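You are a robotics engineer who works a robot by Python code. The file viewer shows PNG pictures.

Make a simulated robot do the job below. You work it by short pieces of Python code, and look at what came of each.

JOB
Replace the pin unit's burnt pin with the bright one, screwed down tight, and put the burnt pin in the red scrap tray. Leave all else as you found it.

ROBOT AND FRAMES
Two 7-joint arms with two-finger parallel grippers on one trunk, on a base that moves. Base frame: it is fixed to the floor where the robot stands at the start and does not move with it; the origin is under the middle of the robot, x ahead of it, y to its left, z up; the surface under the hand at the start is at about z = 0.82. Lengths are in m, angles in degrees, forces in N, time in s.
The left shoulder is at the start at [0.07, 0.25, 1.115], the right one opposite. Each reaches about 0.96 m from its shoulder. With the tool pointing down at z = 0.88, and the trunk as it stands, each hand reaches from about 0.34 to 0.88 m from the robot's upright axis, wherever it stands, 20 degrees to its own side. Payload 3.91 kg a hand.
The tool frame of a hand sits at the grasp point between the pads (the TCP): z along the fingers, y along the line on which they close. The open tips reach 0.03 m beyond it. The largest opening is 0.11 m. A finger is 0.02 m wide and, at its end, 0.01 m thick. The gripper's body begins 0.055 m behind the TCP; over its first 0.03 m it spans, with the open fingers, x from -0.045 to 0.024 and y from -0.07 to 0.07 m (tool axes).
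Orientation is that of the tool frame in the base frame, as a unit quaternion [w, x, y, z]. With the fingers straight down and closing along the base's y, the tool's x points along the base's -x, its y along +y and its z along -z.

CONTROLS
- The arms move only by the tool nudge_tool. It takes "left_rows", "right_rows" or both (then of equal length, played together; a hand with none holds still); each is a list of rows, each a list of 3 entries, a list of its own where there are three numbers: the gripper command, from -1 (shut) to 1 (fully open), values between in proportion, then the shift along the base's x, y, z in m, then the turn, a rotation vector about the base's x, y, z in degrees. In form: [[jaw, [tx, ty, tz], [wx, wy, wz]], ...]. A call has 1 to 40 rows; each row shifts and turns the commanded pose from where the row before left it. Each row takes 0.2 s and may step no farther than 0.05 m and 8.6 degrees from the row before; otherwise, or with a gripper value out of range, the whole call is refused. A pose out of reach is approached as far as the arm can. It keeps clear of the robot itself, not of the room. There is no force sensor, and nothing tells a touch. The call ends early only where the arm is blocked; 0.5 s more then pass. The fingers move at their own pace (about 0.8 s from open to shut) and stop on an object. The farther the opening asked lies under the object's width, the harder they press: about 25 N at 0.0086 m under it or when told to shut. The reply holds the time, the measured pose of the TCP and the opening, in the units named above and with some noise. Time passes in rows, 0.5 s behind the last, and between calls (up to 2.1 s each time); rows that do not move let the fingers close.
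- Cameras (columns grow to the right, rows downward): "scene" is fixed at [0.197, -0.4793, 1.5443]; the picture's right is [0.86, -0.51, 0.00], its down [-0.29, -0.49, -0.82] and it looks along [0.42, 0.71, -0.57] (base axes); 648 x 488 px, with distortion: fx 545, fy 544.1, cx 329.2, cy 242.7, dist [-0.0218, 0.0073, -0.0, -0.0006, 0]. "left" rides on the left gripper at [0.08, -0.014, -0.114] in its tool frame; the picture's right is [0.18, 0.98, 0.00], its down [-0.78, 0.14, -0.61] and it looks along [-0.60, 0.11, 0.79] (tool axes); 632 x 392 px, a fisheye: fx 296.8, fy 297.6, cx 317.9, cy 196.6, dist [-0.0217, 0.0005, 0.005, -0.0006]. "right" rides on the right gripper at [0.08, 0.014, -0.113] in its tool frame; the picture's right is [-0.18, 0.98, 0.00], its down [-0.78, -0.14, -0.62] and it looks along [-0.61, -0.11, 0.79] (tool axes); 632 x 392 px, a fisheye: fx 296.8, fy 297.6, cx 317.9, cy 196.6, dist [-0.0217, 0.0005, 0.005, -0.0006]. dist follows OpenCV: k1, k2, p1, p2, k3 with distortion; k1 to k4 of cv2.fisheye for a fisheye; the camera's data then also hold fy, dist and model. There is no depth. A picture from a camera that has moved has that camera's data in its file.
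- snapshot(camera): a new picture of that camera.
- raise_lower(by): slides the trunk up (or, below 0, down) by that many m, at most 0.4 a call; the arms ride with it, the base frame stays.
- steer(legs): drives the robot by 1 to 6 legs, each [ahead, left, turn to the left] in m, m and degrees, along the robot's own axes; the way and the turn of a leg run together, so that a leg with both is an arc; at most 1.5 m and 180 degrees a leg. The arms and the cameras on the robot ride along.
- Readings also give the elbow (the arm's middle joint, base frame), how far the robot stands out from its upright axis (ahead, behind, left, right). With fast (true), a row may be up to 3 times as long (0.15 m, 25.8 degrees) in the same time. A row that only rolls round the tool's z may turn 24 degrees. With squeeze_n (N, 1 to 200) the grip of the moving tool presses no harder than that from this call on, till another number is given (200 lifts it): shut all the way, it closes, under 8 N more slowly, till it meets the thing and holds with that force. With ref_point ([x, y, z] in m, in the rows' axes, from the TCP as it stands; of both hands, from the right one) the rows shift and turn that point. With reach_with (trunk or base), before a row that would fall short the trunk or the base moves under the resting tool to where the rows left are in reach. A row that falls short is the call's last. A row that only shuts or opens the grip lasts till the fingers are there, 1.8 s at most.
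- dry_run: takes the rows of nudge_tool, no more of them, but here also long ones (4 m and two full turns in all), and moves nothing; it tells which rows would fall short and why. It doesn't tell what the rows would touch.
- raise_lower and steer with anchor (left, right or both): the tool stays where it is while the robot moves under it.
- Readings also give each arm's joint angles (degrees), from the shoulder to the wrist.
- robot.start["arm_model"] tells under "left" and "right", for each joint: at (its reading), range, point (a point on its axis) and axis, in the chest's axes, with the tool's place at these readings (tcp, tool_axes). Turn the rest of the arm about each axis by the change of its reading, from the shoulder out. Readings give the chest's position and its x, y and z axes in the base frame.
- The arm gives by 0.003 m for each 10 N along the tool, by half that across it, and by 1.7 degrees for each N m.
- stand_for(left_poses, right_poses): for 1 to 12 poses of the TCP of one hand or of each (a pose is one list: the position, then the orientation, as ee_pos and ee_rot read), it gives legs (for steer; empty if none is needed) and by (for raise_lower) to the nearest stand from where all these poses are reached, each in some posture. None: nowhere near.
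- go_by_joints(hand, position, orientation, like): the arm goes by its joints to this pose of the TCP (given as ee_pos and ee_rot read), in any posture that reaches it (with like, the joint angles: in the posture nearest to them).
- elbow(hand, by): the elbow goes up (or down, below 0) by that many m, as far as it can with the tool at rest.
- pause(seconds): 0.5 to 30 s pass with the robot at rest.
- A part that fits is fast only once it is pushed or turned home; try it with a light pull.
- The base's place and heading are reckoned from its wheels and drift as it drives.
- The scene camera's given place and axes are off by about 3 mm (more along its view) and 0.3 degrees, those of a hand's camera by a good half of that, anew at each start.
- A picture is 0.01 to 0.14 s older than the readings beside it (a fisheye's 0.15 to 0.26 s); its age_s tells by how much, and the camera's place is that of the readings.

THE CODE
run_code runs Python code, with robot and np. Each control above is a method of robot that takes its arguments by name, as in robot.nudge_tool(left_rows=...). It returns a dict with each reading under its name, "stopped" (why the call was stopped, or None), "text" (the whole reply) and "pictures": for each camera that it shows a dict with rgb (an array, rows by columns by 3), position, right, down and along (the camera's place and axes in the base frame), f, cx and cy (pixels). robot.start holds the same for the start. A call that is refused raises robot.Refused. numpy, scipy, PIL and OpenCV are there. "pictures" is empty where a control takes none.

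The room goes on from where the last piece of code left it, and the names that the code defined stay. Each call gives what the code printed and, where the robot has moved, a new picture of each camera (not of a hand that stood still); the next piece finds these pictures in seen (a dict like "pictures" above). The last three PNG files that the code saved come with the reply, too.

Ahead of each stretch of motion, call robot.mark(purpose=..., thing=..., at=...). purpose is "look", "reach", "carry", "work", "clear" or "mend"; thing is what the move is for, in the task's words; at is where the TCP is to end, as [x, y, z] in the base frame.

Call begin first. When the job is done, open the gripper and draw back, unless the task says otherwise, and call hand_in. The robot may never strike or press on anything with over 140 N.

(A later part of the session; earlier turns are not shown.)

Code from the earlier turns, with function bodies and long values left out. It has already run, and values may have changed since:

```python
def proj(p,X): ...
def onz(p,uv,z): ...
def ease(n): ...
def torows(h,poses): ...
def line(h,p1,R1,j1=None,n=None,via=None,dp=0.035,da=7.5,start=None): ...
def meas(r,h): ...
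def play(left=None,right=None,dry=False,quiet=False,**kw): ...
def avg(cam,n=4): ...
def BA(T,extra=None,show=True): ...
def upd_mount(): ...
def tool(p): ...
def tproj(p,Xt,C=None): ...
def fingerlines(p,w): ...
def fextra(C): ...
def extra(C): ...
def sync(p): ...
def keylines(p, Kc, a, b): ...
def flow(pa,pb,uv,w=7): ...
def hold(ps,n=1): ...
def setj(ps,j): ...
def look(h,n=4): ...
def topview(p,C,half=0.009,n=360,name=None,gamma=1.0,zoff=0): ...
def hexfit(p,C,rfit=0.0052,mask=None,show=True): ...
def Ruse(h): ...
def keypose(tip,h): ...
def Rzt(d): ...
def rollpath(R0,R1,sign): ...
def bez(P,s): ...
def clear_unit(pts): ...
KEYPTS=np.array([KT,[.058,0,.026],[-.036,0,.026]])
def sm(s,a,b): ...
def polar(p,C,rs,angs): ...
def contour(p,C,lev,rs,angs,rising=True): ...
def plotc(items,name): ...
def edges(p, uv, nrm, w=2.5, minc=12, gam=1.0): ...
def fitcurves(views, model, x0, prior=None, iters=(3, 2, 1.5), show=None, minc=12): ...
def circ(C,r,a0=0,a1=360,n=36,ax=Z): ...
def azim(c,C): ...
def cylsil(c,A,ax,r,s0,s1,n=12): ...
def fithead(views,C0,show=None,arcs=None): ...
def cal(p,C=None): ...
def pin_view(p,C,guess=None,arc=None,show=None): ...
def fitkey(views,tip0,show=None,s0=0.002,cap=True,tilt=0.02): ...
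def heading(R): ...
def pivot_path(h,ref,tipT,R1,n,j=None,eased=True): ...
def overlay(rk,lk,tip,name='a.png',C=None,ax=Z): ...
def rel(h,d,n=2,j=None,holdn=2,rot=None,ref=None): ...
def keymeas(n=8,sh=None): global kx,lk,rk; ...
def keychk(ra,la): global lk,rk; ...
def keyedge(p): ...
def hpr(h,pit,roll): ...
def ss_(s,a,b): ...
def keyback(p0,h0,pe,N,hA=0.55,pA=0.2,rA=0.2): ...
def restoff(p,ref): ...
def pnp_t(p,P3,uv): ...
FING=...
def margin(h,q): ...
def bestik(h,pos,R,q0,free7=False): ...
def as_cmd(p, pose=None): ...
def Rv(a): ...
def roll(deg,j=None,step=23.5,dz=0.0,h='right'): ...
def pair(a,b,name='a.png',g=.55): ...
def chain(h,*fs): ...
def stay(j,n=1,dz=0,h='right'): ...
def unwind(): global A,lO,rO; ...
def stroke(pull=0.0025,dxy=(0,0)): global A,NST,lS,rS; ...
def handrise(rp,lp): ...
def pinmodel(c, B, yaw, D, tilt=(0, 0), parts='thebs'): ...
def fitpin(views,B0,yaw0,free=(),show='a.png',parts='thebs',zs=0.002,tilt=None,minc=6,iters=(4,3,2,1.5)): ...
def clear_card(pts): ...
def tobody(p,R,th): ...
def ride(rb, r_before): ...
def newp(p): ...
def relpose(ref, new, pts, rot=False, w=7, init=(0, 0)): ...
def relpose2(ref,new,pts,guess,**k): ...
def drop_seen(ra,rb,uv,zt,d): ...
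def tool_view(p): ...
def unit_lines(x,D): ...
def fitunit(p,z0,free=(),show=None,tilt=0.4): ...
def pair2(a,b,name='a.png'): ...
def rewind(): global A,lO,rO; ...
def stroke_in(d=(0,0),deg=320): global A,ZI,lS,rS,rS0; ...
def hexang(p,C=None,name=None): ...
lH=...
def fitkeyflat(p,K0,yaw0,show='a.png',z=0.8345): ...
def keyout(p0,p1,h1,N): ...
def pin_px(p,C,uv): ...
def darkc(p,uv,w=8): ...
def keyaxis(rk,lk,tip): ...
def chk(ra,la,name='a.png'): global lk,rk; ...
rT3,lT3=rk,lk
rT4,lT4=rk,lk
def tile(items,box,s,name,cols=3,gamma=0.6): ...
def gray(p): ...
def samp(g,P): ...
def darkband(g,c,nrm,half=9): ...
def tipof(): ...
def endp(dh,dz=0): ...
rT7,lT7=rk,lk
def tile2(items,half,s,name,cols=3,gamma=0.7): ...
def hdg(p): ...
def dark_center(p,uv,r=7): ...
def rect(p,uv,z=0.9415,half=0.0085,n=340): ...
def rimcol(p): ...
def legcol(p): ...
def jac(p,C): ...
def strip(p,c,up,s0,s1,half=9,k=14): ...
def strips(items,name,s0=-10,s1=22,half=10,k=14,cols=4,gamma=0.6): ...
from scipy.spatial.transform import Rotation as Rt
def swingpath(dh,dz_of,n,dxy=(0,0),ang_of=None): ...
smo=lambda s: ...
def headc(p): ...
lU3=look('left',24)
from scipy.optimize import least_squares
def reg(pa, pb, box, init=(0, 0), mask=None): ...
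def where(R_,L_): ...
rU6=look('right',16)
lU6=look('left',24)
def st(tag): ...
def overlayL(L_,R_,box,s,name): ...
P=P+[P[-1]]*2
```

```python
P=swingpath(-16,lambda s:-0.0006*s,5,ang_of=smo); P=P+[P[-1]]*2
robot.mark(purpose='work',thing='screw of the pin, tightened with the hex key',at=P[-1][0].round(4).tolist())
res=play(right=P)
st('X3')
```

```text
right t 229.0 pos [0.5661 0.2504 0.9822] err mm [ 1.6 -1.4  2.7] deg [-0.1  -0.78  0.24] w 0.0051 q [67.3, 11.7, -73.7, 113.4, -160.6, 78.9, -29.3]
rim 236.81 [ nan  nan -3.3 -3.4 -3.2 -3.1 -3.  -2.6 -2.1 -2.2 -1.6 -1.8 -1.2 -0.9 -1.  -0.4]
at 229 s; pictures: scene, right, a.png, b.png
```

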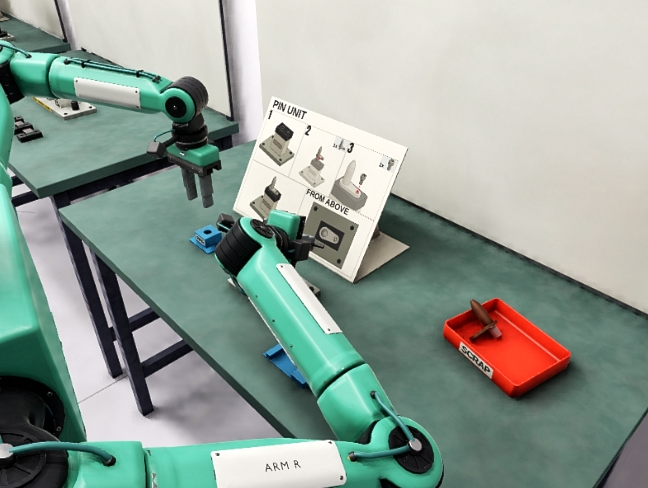

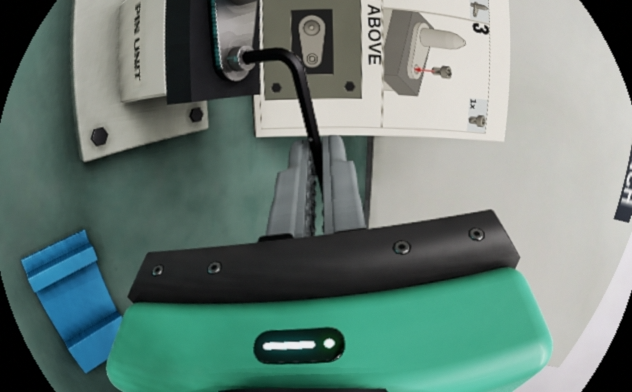

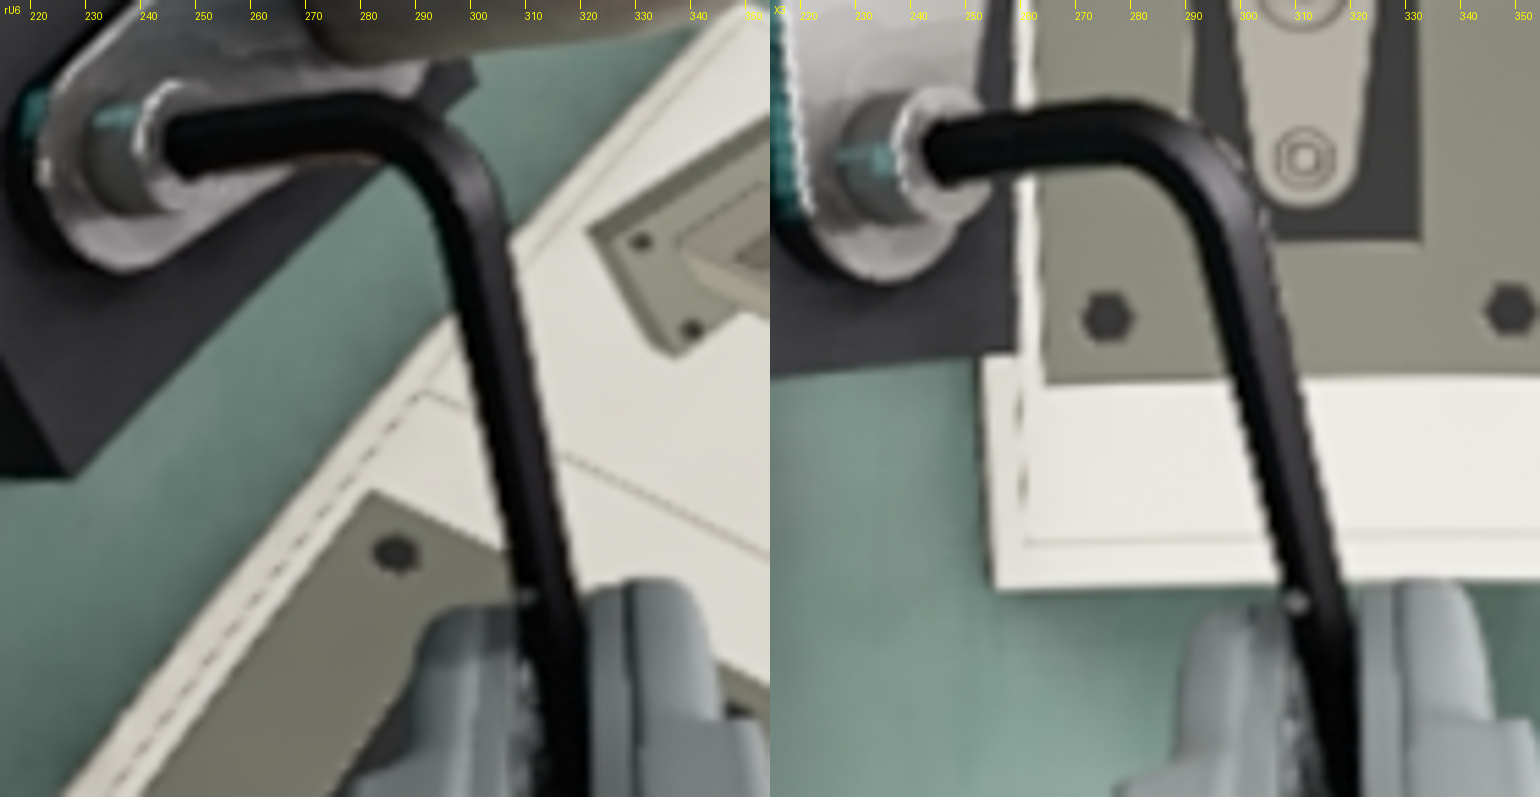

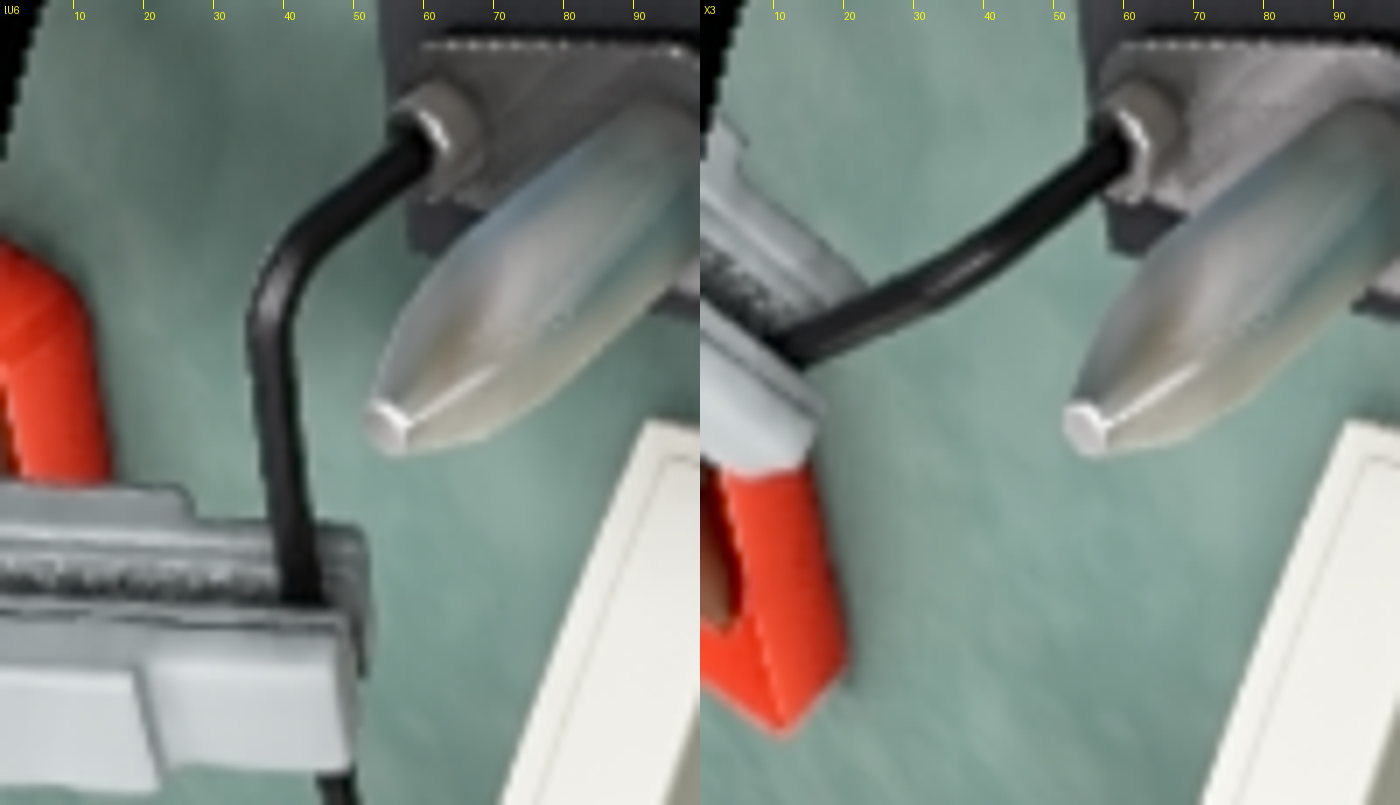

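```python
P=swingpath(-9,lambda s:0.0,4,ang_of=smo); P=P+[P[-1]]*2
robot.mark(purpose='work',thing='screw of the pin, tightened with the hex key',at=P[-1][0].round(4).tolist())
res=play(right=P)
st('X4')
```

```text
right t 230.2 pos [0.5566 0.2483 0.9815] err mm [ 1.6 -2.   2. ] deg [-0.18 -0.76  0.09] w 0.0051 q [69.3, 8.8, -77.1, 113.6, -164.6, 88.4, -20.3]
rim 236.45 [ nan -3.4 -3.3 -3.4 -3.1 -3.2 -3.  -2.6 -2.7 -2.2 -1.9 -1.9 -1.3 -1.7 -1.1 -0.9]
at 230 s; pictures: scene, right, a.png, b.png
```

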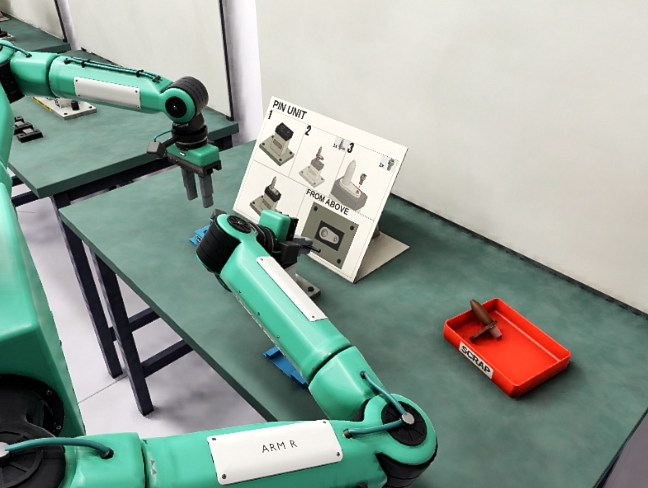

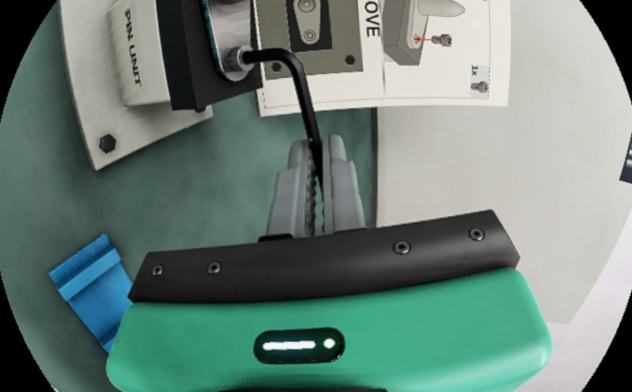

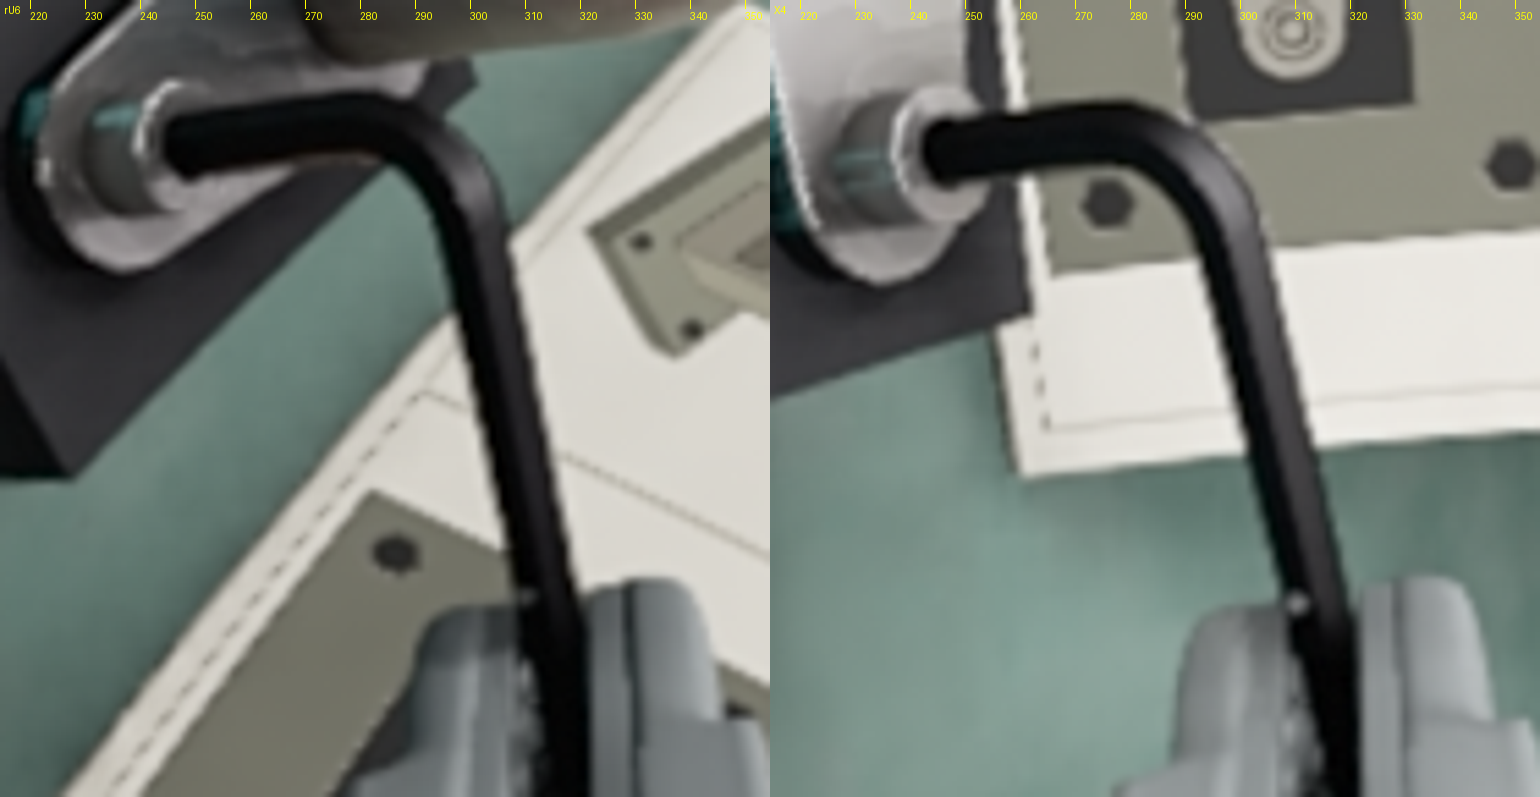

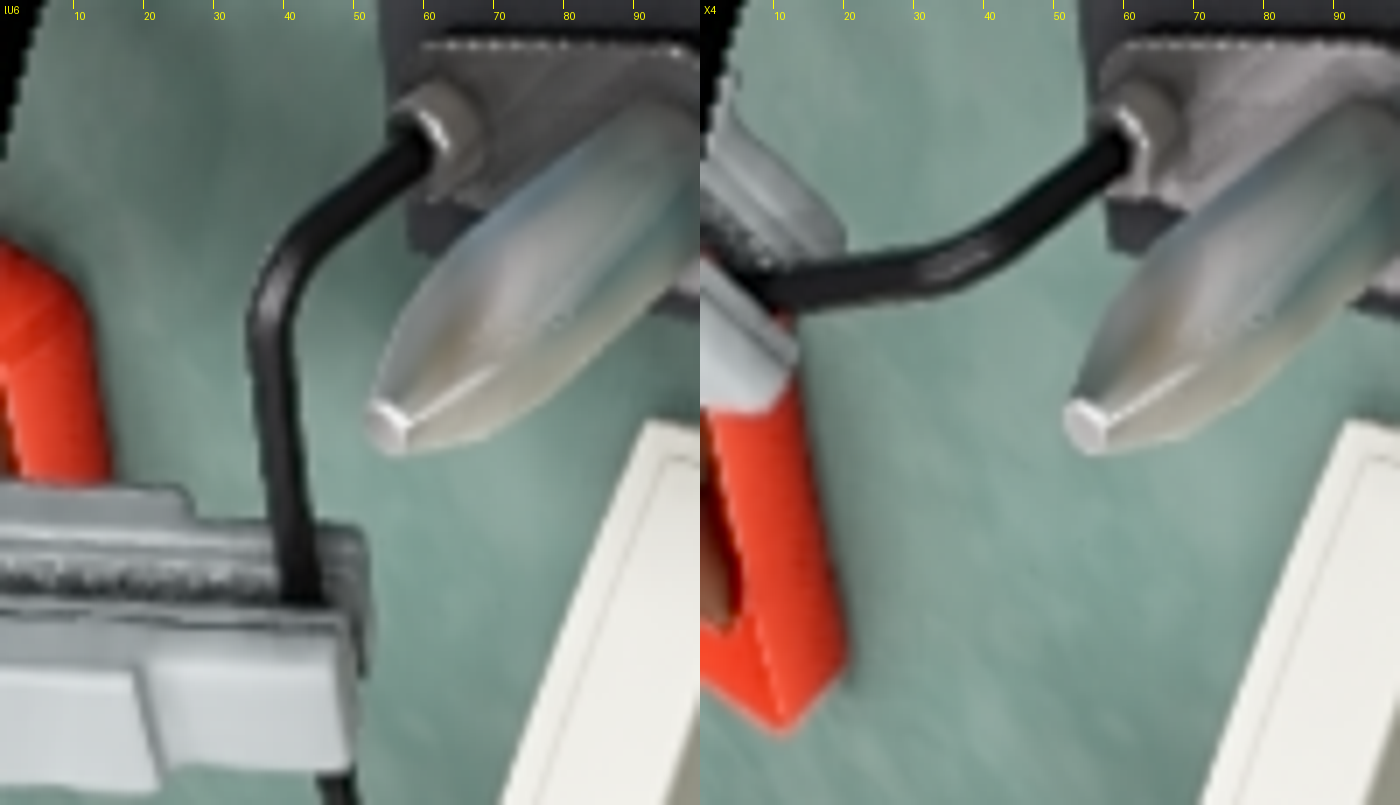

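```python
CL=np.array(onz(lH,np.array([58.6,121.3]),0.9415)).ravel()
def keycurve(hk,H,tx=0,ty=0,rb=0.010,L=0.05):
    # axis of the key: H = height of the long leg above the head's top
    e=np.array([np.cos(np.radians(hk-90)),np.sin(np.radians(hk-90)),0]); pts=[]
    for z in np.linspace(0.009,H-rb,8): pts.append(np.array([0,0,z]))
    for a in np.linspace(0,np.pi/2,8)[1:]: pts.append(np.array([0,0,H-rb])+rb*((1-np.cos(a))*e+np.sin(a)*np.array([0,0,1.])))
    for s in np.linspace(rb,L,14)[1:]: pts.append(np.array([0,0,H])+s*e)
    P=np.array(pts); P=P@Rt.from_rotvec([tx,ty,0]).as_matrix().T
    return CL+P
def leftfit(p,hk,H=0.03,L=0.036,fixH=False):
    g=gray(p); x=np.array([hk,H])
    for it in range(4):
        uv=np.array(proj(lH,keycurve(x[0],x[1],L=L))); T=np.gradient(uv,axis=0); T/=np.linalg.norm(T,axis=1)[:,None]; N=np.c_[-T[:,1],T[:,0]]
        M=np.array([uv[i]+N[i]*np.mean(darkband(g,uv[i],N[i],6.5)) for i in range(len(uv))])
        def f(y):
            u=np.array(proj(lH,keycurve(y[0],y[1],y[2],y[3],L=L))); return np.r_[((u-M)*N).sum(1),y[2]/0.01*0.3,y[3]/0.01*0.3]
        r=least_squares(f,[x[0],x[1],0,0],x_scale=[1,0.001,0.01,0.01],loss='soft_l1',f_scale=0.3,diff_step=None); x=r.x[:2]
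    return round(r.x[0],1),round(r.x[1]*1000,1),np.degrees(r.x[2:]).round(1),round(np.sqrt(np.mean(r.fun**2)),2)
for n,h in [('lT3',63),('ln',79),('lT7',57),('lT8',37),('lT9',37),('lU3',79),('lU5',79),('lU6',90),('lX1',64),('lX2',48),('lX3',32),('lX4',23)]:
    print(n,h,leftfit(globals()[n],h+2))
for dh in (-15,-25,-35):
    print(dh,play(right=swingpath(dh,lambda s:0,6),dry=True,quiet=True)['text'][:300])
print(robot.start['arm_model']['right'] if False else [ (j['range']) for j in (robot.start['arm_model']['right']['joints'] if 'joints' in robot.start['arm_model']['right'] else [])])
```

```text
lT3 63 (np.float64(67.5), np.float64(34.5), array([-0.6,  0.4]), np.float64(0.35))
ln 79 (np.float64(79.2), np.float64(32.1), array([-0.1,  0.1]), np.float64(0.26))
lT7 57 (np.float64(61.9), np.float64(35.2), array([-0.1,  0.1]), np.float64(0.54))
lT8 37 (np.float64(37.6), np.float64(31.5), array([-0.7,  0.7]), np.float64(0.13))
lT9 37 (np.float64(37.3), np.float64(31.3), array([-0.8,  0.7]), np.float64(0.15))
lU3 79 (np.float64(80.0), np.float64(34.9), array([-2.1,  1.6]), np.float64(0.3))
lU5 79 (np.float64(79.7), np.float64(31.7), array([-1. ,  1.9]), np.float64(0.24))
lU6 90 (np.float64(90.4), np.float64(29.3), array([-1.1,  1.4]), np.float64(0.21))
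lX1 64 (np.float64(67.4), np.float64(27.4), array([ 0.2, -0.2]), np.float64(0.12))
lX2 48 (np.float64(55.3), np.float64(32.8), array([-0.3,  0.2]), np.float64(0.18))
lX3 32 (np.float64(36.4), np.float64(27.3), array([-0.8,  0.8]), np.float64(0.16))
lX4 23 (np.float64(27.0), np.float64(27.4), array([-0.3,  0.4]), np.float64(0.08))
every row is in reach
-15 every row is in reach
every row is in reach
-25 every row is in reach
every row is in reach
-35 every row is in reach
[]
at 230 s; pictures: scene
```

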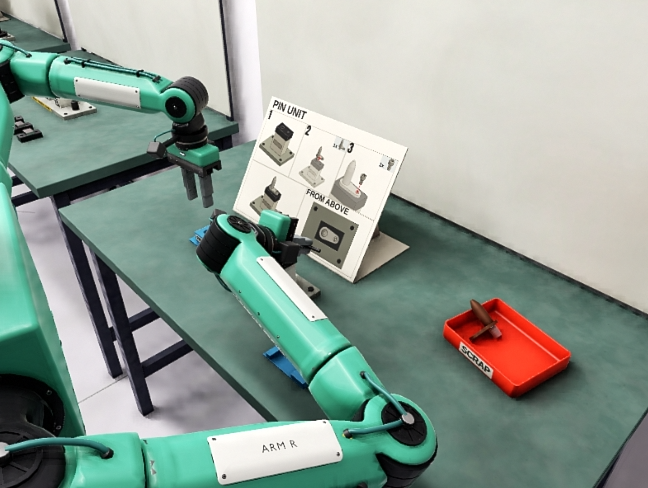

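```python
P=swingpath(-11,lambda s:0.0004*s,4,ang_of=smo); P=P+[P[-1]]*2
robot.mark(purpose='work',thing='screw of the pin, tightened with the hex key',at=P[-1][0].round(4).tolist())
res=play(right=P)
st('X5'); print(leftfit(lX5,16))
```

```text
right t 231.5 pos [0.5457 0.2475 0.9814] err mm [ 2.3 -3.1  1.5] deg [-0.31 -1.26  0.12] w 0.0051 q [75.5, 4.9, -83.8, 112.3, -163.9, 99.1, -7.0]
rim 236.26 [ nan -3.5 -3.5 -3.4  nan -3.4 -3.1 -3.  -2.9 -2.4 -2.3 -1.9 -1.6 -1.6 -1.1 -1. ]
(np.float64(15.9), np.float64(27.7), array([ 0.1, -0.1]), np.float64(0.05))
at 232 s; pictures: scene, right, a.png, b.png
```

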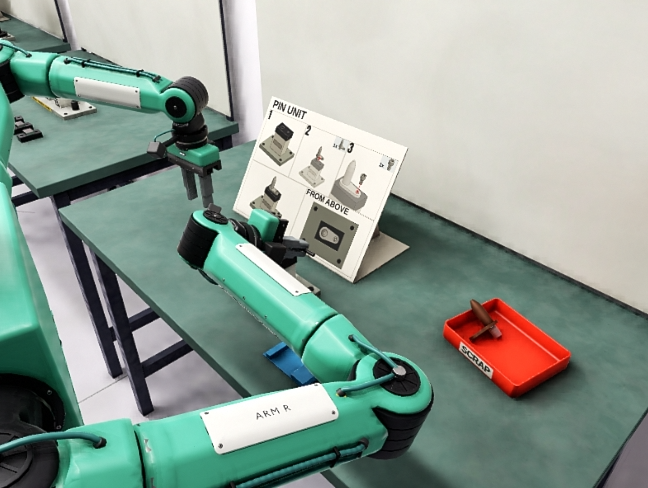

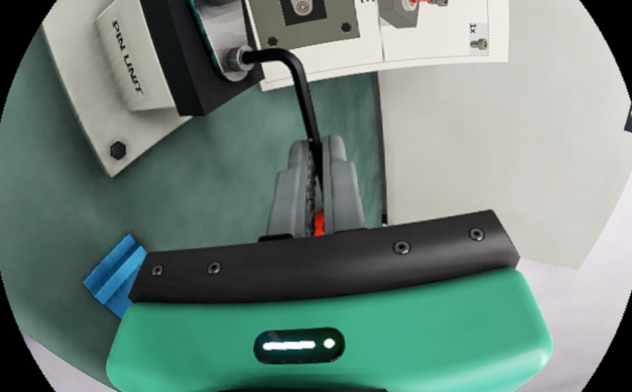

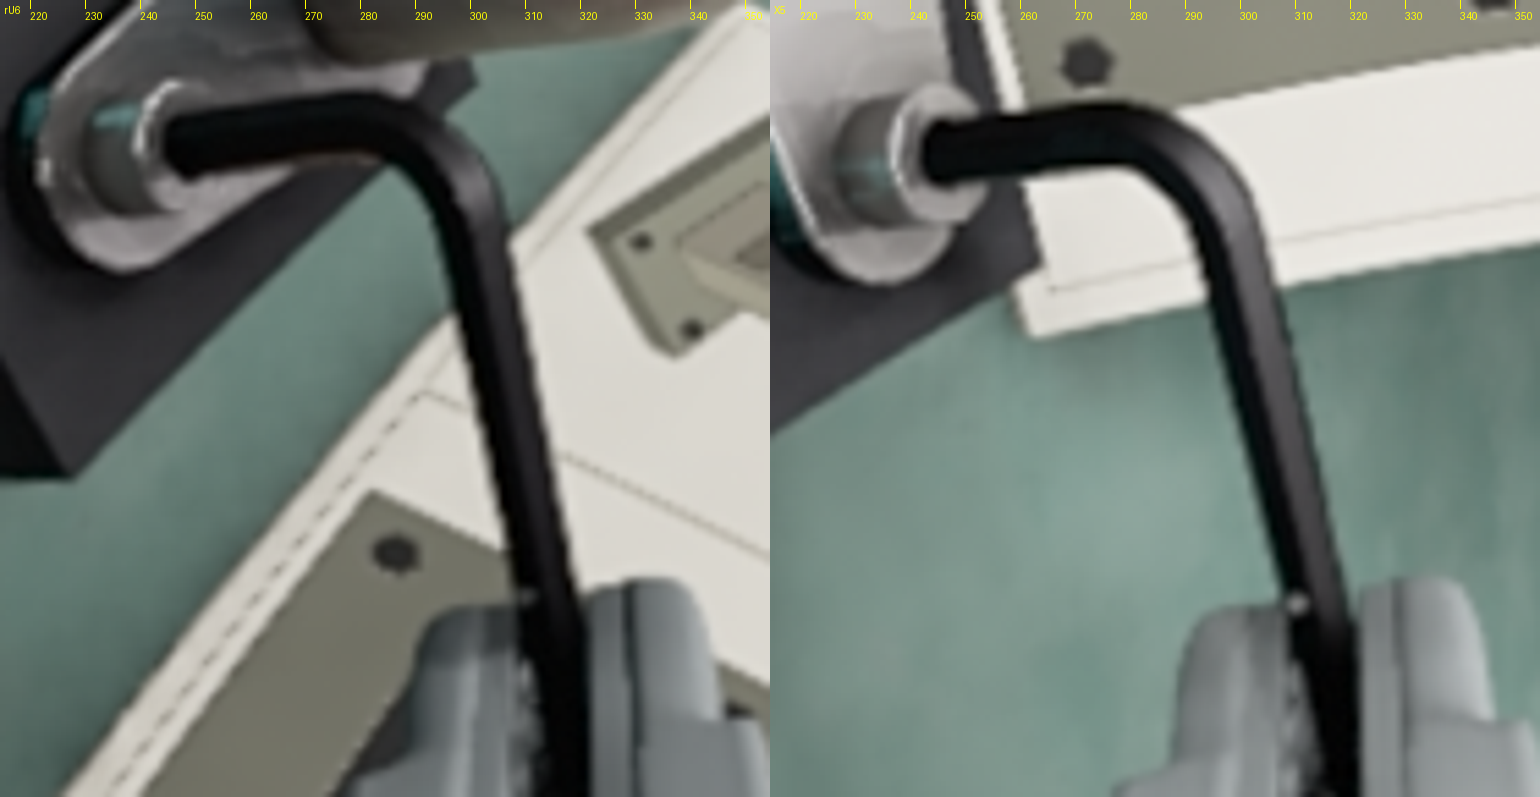

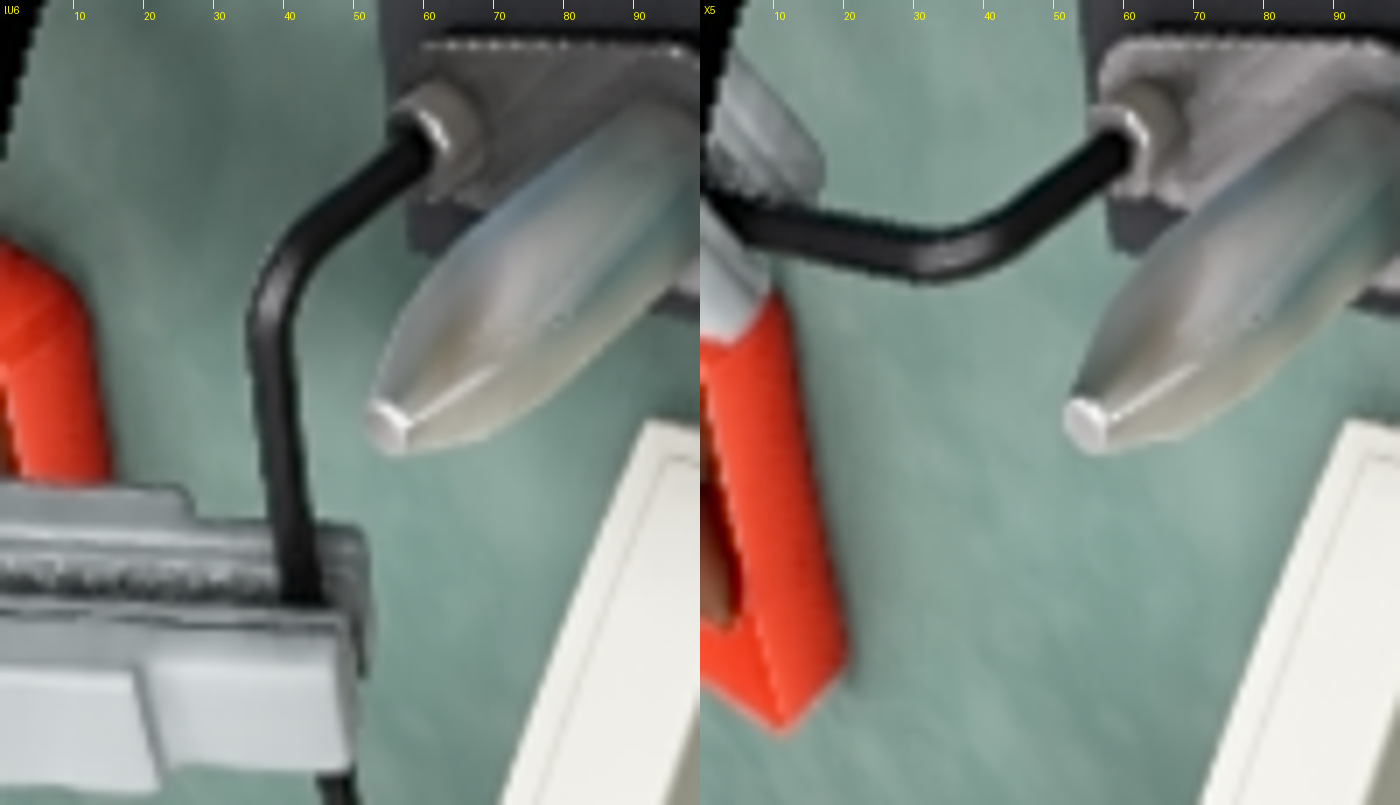

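```python
P=swingpath(-12,lambda s:0.0003*s,4,ang_of=smo); P=P+[P[-1]]*2
robot.mark(purpose='work',thing='screw of the pin, tightened with the hex key',at=P[-1][0].round(4).tolist())
res=play(right=P)
st('X6'); print(leftfit(lX6,5,L=0.03))
```

```text
right t 232.9 pos [0.5334 0.2491 0.9817] err mm [ 2.5 -4.3  1.5] deg [-0.69 -0.57  0.07] w 0.0052 q [84.1, -0.6, -90.7, 108.6, -155.3, 108.5, 8.6]
rim 235.32 [ nan  nan  nan  nan  nan  nan  nan -3.4 -3.2 -3.2 -2.8 -2.5 -2.5 -2.  -2.  -1.6]
(np.float64(3.6), np.float64(28.5), array([-0.5,  0.5]), np.float64(0.1))
at 233 s; pictures: scene, right, a.png, b.png
```

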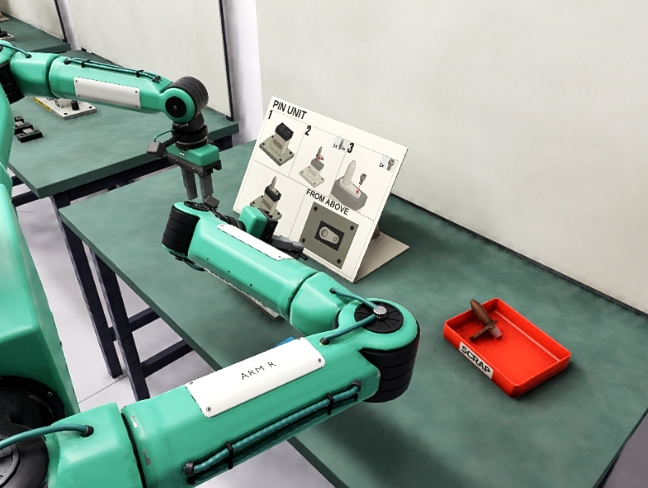

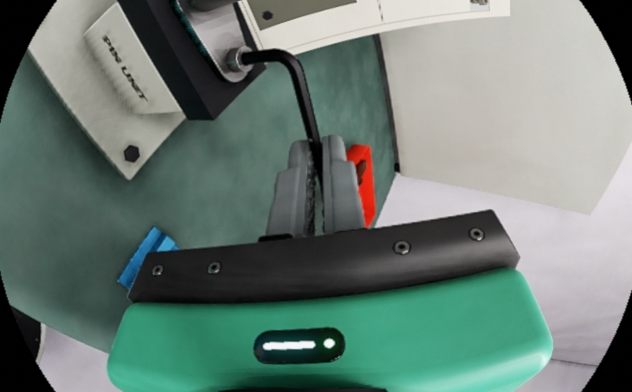

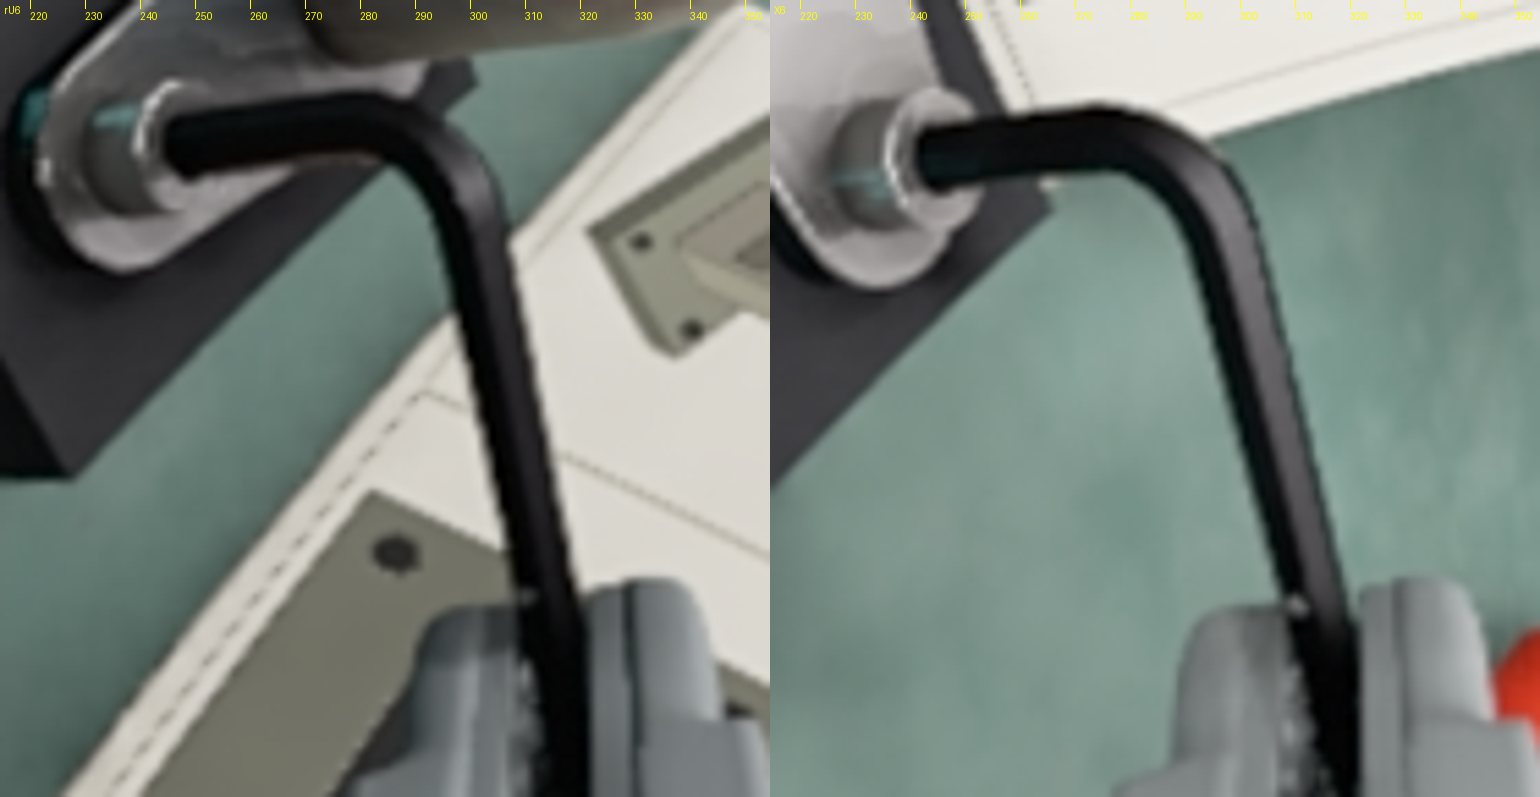

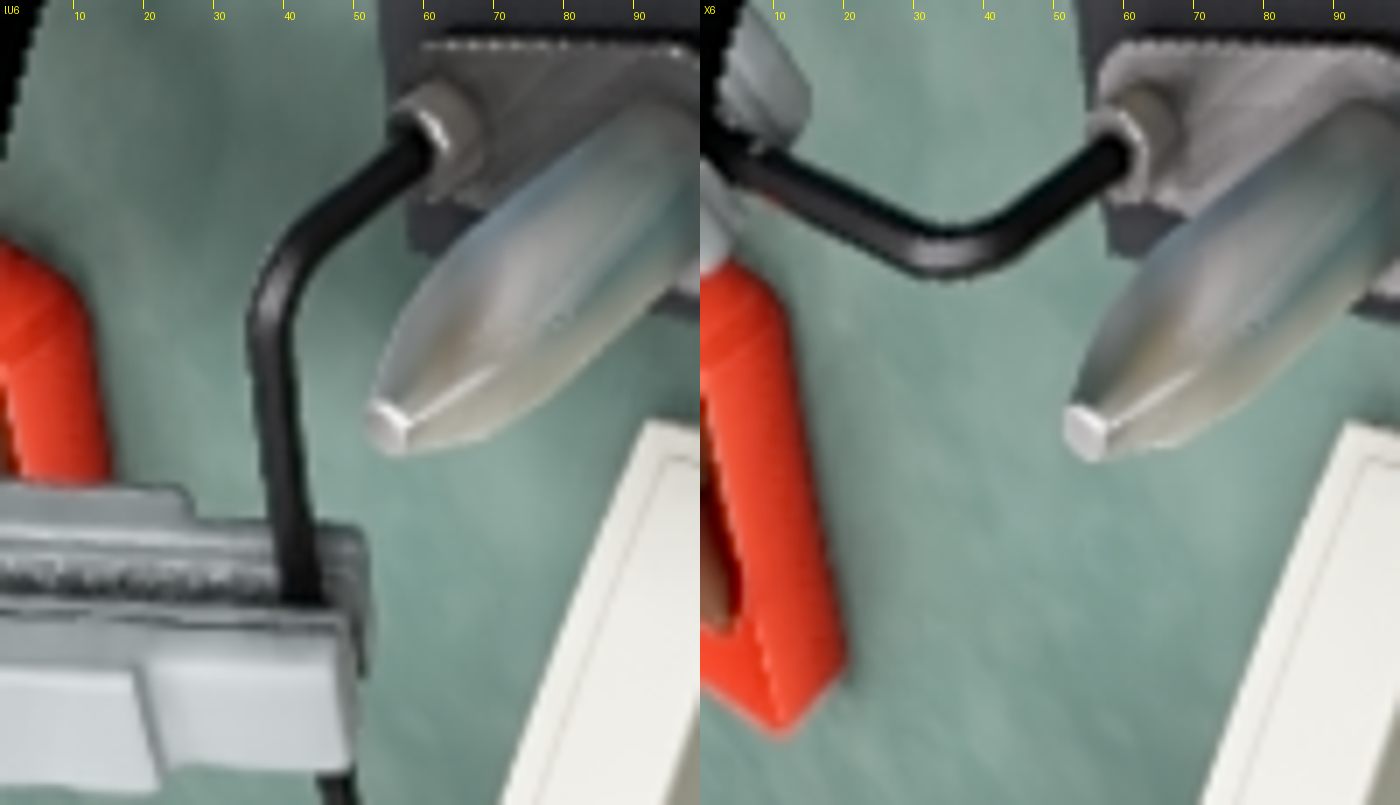

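```python
for n in ['lX1','lX3','lX4','lX5','lX6']:
    print(n,'unit shift in L',reg(lU6,globals()[n],(50,100,100,112)),reg(lU6,globals()[n],(48,152,64,170)))
for dh in (-10,-20,-28):
    print(dh,play(right=swingpath(dh,lambda s:0,6,dxy=(0,-0.0015)),dry=True,quiet=True)['text'][:400])
tile([('rX2',rX2),('rU6',rU6)],(280,0,520,215),3.5,'a.png',cols=2,gamma=1.3)
print(robot.start['arm_model']['right'])
```

```text
lX1 unit shift in L (array([-0.46, -0.35]), np.float64(10.0)) (array([-0.71, -0.4 ]), np.float64(10.2))
lX3 unit shift in L (array([-0.18,  0.03]), np.float64(10.4)) (array([-0.29,  0.23]), np.float64(10.7))
lX4 unit shift in L (array([-0.12, -0.14]), np.float64(10.8)) (array([-0.34, -0.1 ]), np.float64(11.5))
lX5 unit shift in L (array([-0.3 , -0.27]), np.float64(11.3)) (array([-0.38, -0.35]), np.float64(12.2))
lX6 unit shift in L (array([-0.71,  0.34]), np.float64(11.4)) (array([-0.59,  0.73]), np.float64(12.9))
every row is in reach
-10 every row is in reach
every row is in reach
-20 every row is in reach
every row is in reach
-28 every row is in reach
{'at': [99.83, 4.56, -80.62, 79.45, -82.14, 101.57, -103.51], 'range': [[-66.0, 170.0], [-23.0, 147.0], [-147.0, 147.0], [2.0, 144.0], [-164.0, 164.0], [-115.0, 115.0], [-172.0, 172.0]], 'point': [[0.0668, -0.1765, 0.0002], [0.0668, -0.2521, 0.0], [0.1846, -0.2617, 0.0208], [0.4605, -0.2644, 0.0727], [0.5066, -0.1569, 0.0997], [0.5639, 0.0826, 0.1511], [0.5642, 0.0828, 0.0961]], 'axis': [[0.0, -1.0, -0.0019], [0.1735, 0.0019, -0.9848], [0.9817, -0.0799, 0.1728], [-0.1839, -0.1643, 0.9691], [0.2279, 0.9519, 0.2047], [-0.9723, 0.2336, -0.0039], [0.0048, 0.0032, -1.0]], 'slides': [False, False, False, False, False, False, False], 'tcp': [0.5648, 0.0832, -0.0389], 'tool_axes': [[-1.0, 0.0, -0.0048], [-0.0001, 1.0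, 0.0032], [0.0048, 0.0032, -1.0]]}
at 233 s; pictures: scene, a.png
```

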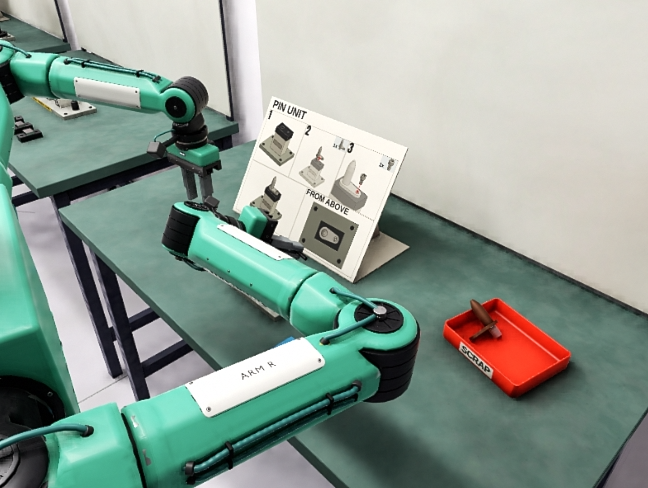

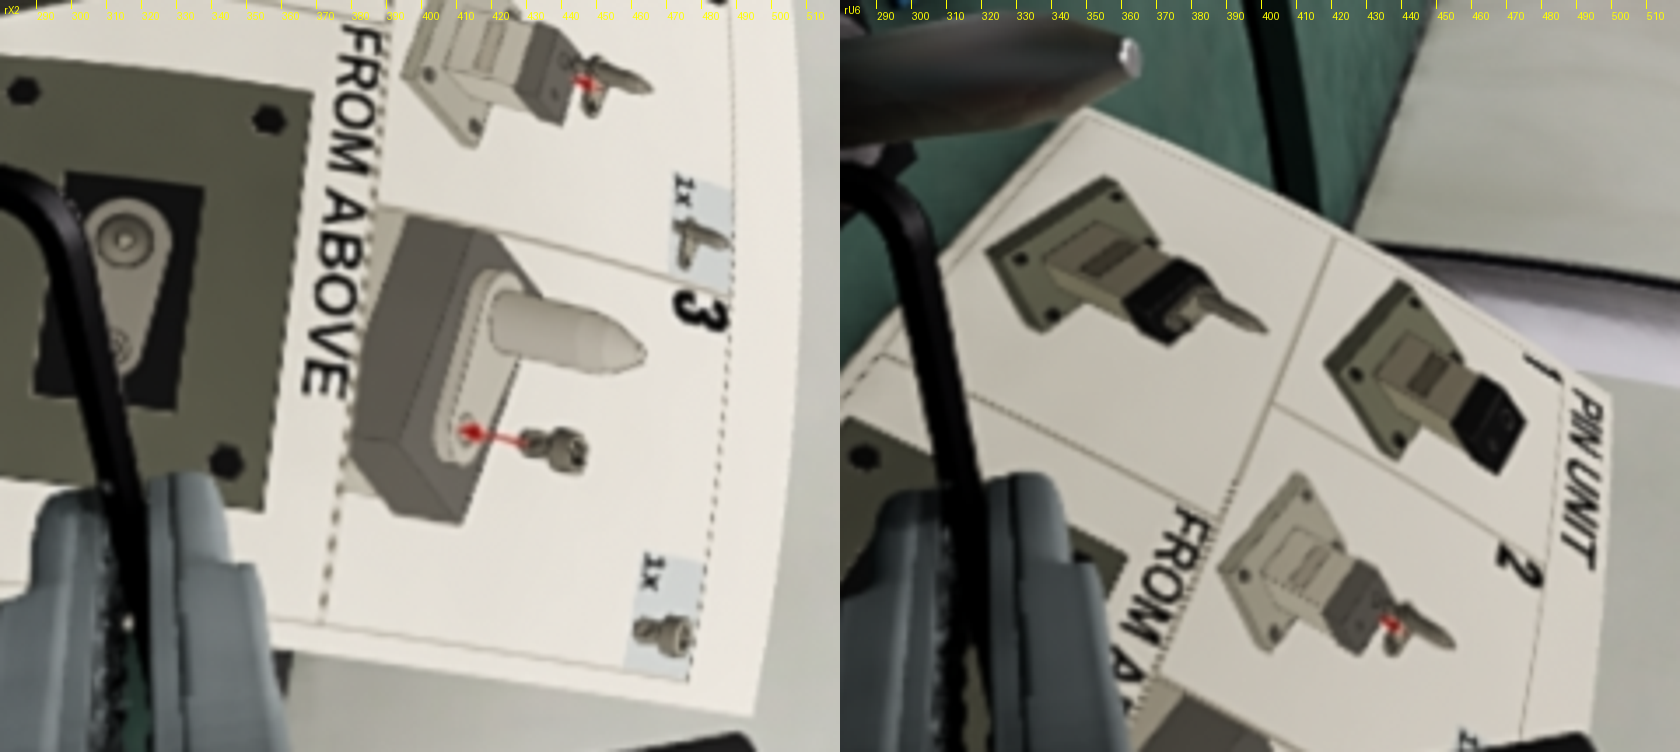

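```python
P=swingpath(-11,lambda s:0.0,4,dxy=(0,-0.0012),ang_of=smo); P=P+[P[-1]]*2
robot.mark(purpose='work',thing='screw of the pin, tightened with the hex key',at=P[-1][0].round(4).tolist())
res=play(right=P)
st('X7'); print(leftfit(lX7,-6,L=0.028), reg(lU6,lX7,(48,152,64,170)))
```

```text
right t 234.3 pos [0.5223 0.2529 0.9827] err mm [ 2.1 -4.1  2.5] deg [-0.7  -0.67  0.42] w 0.0059 q [89.1, -5.9, -95.0, 103.9, -146.9, 115.1, 20.6]
rim 234.25 [ nan  nan  nan  nan  nan  nan  nan  nan  nan -3.4 -3.4 -3.1 -2.8 -2.8 -2.4 -2.2]
(np.float64(-6.3), np.float64(28.1), array([-0.7,  0.8]), np.float64(0.17)) (array([-0.26,  0.81]), np.float64(13.0))
at 234 s; pictures: scene, right, a.png, b.png
```

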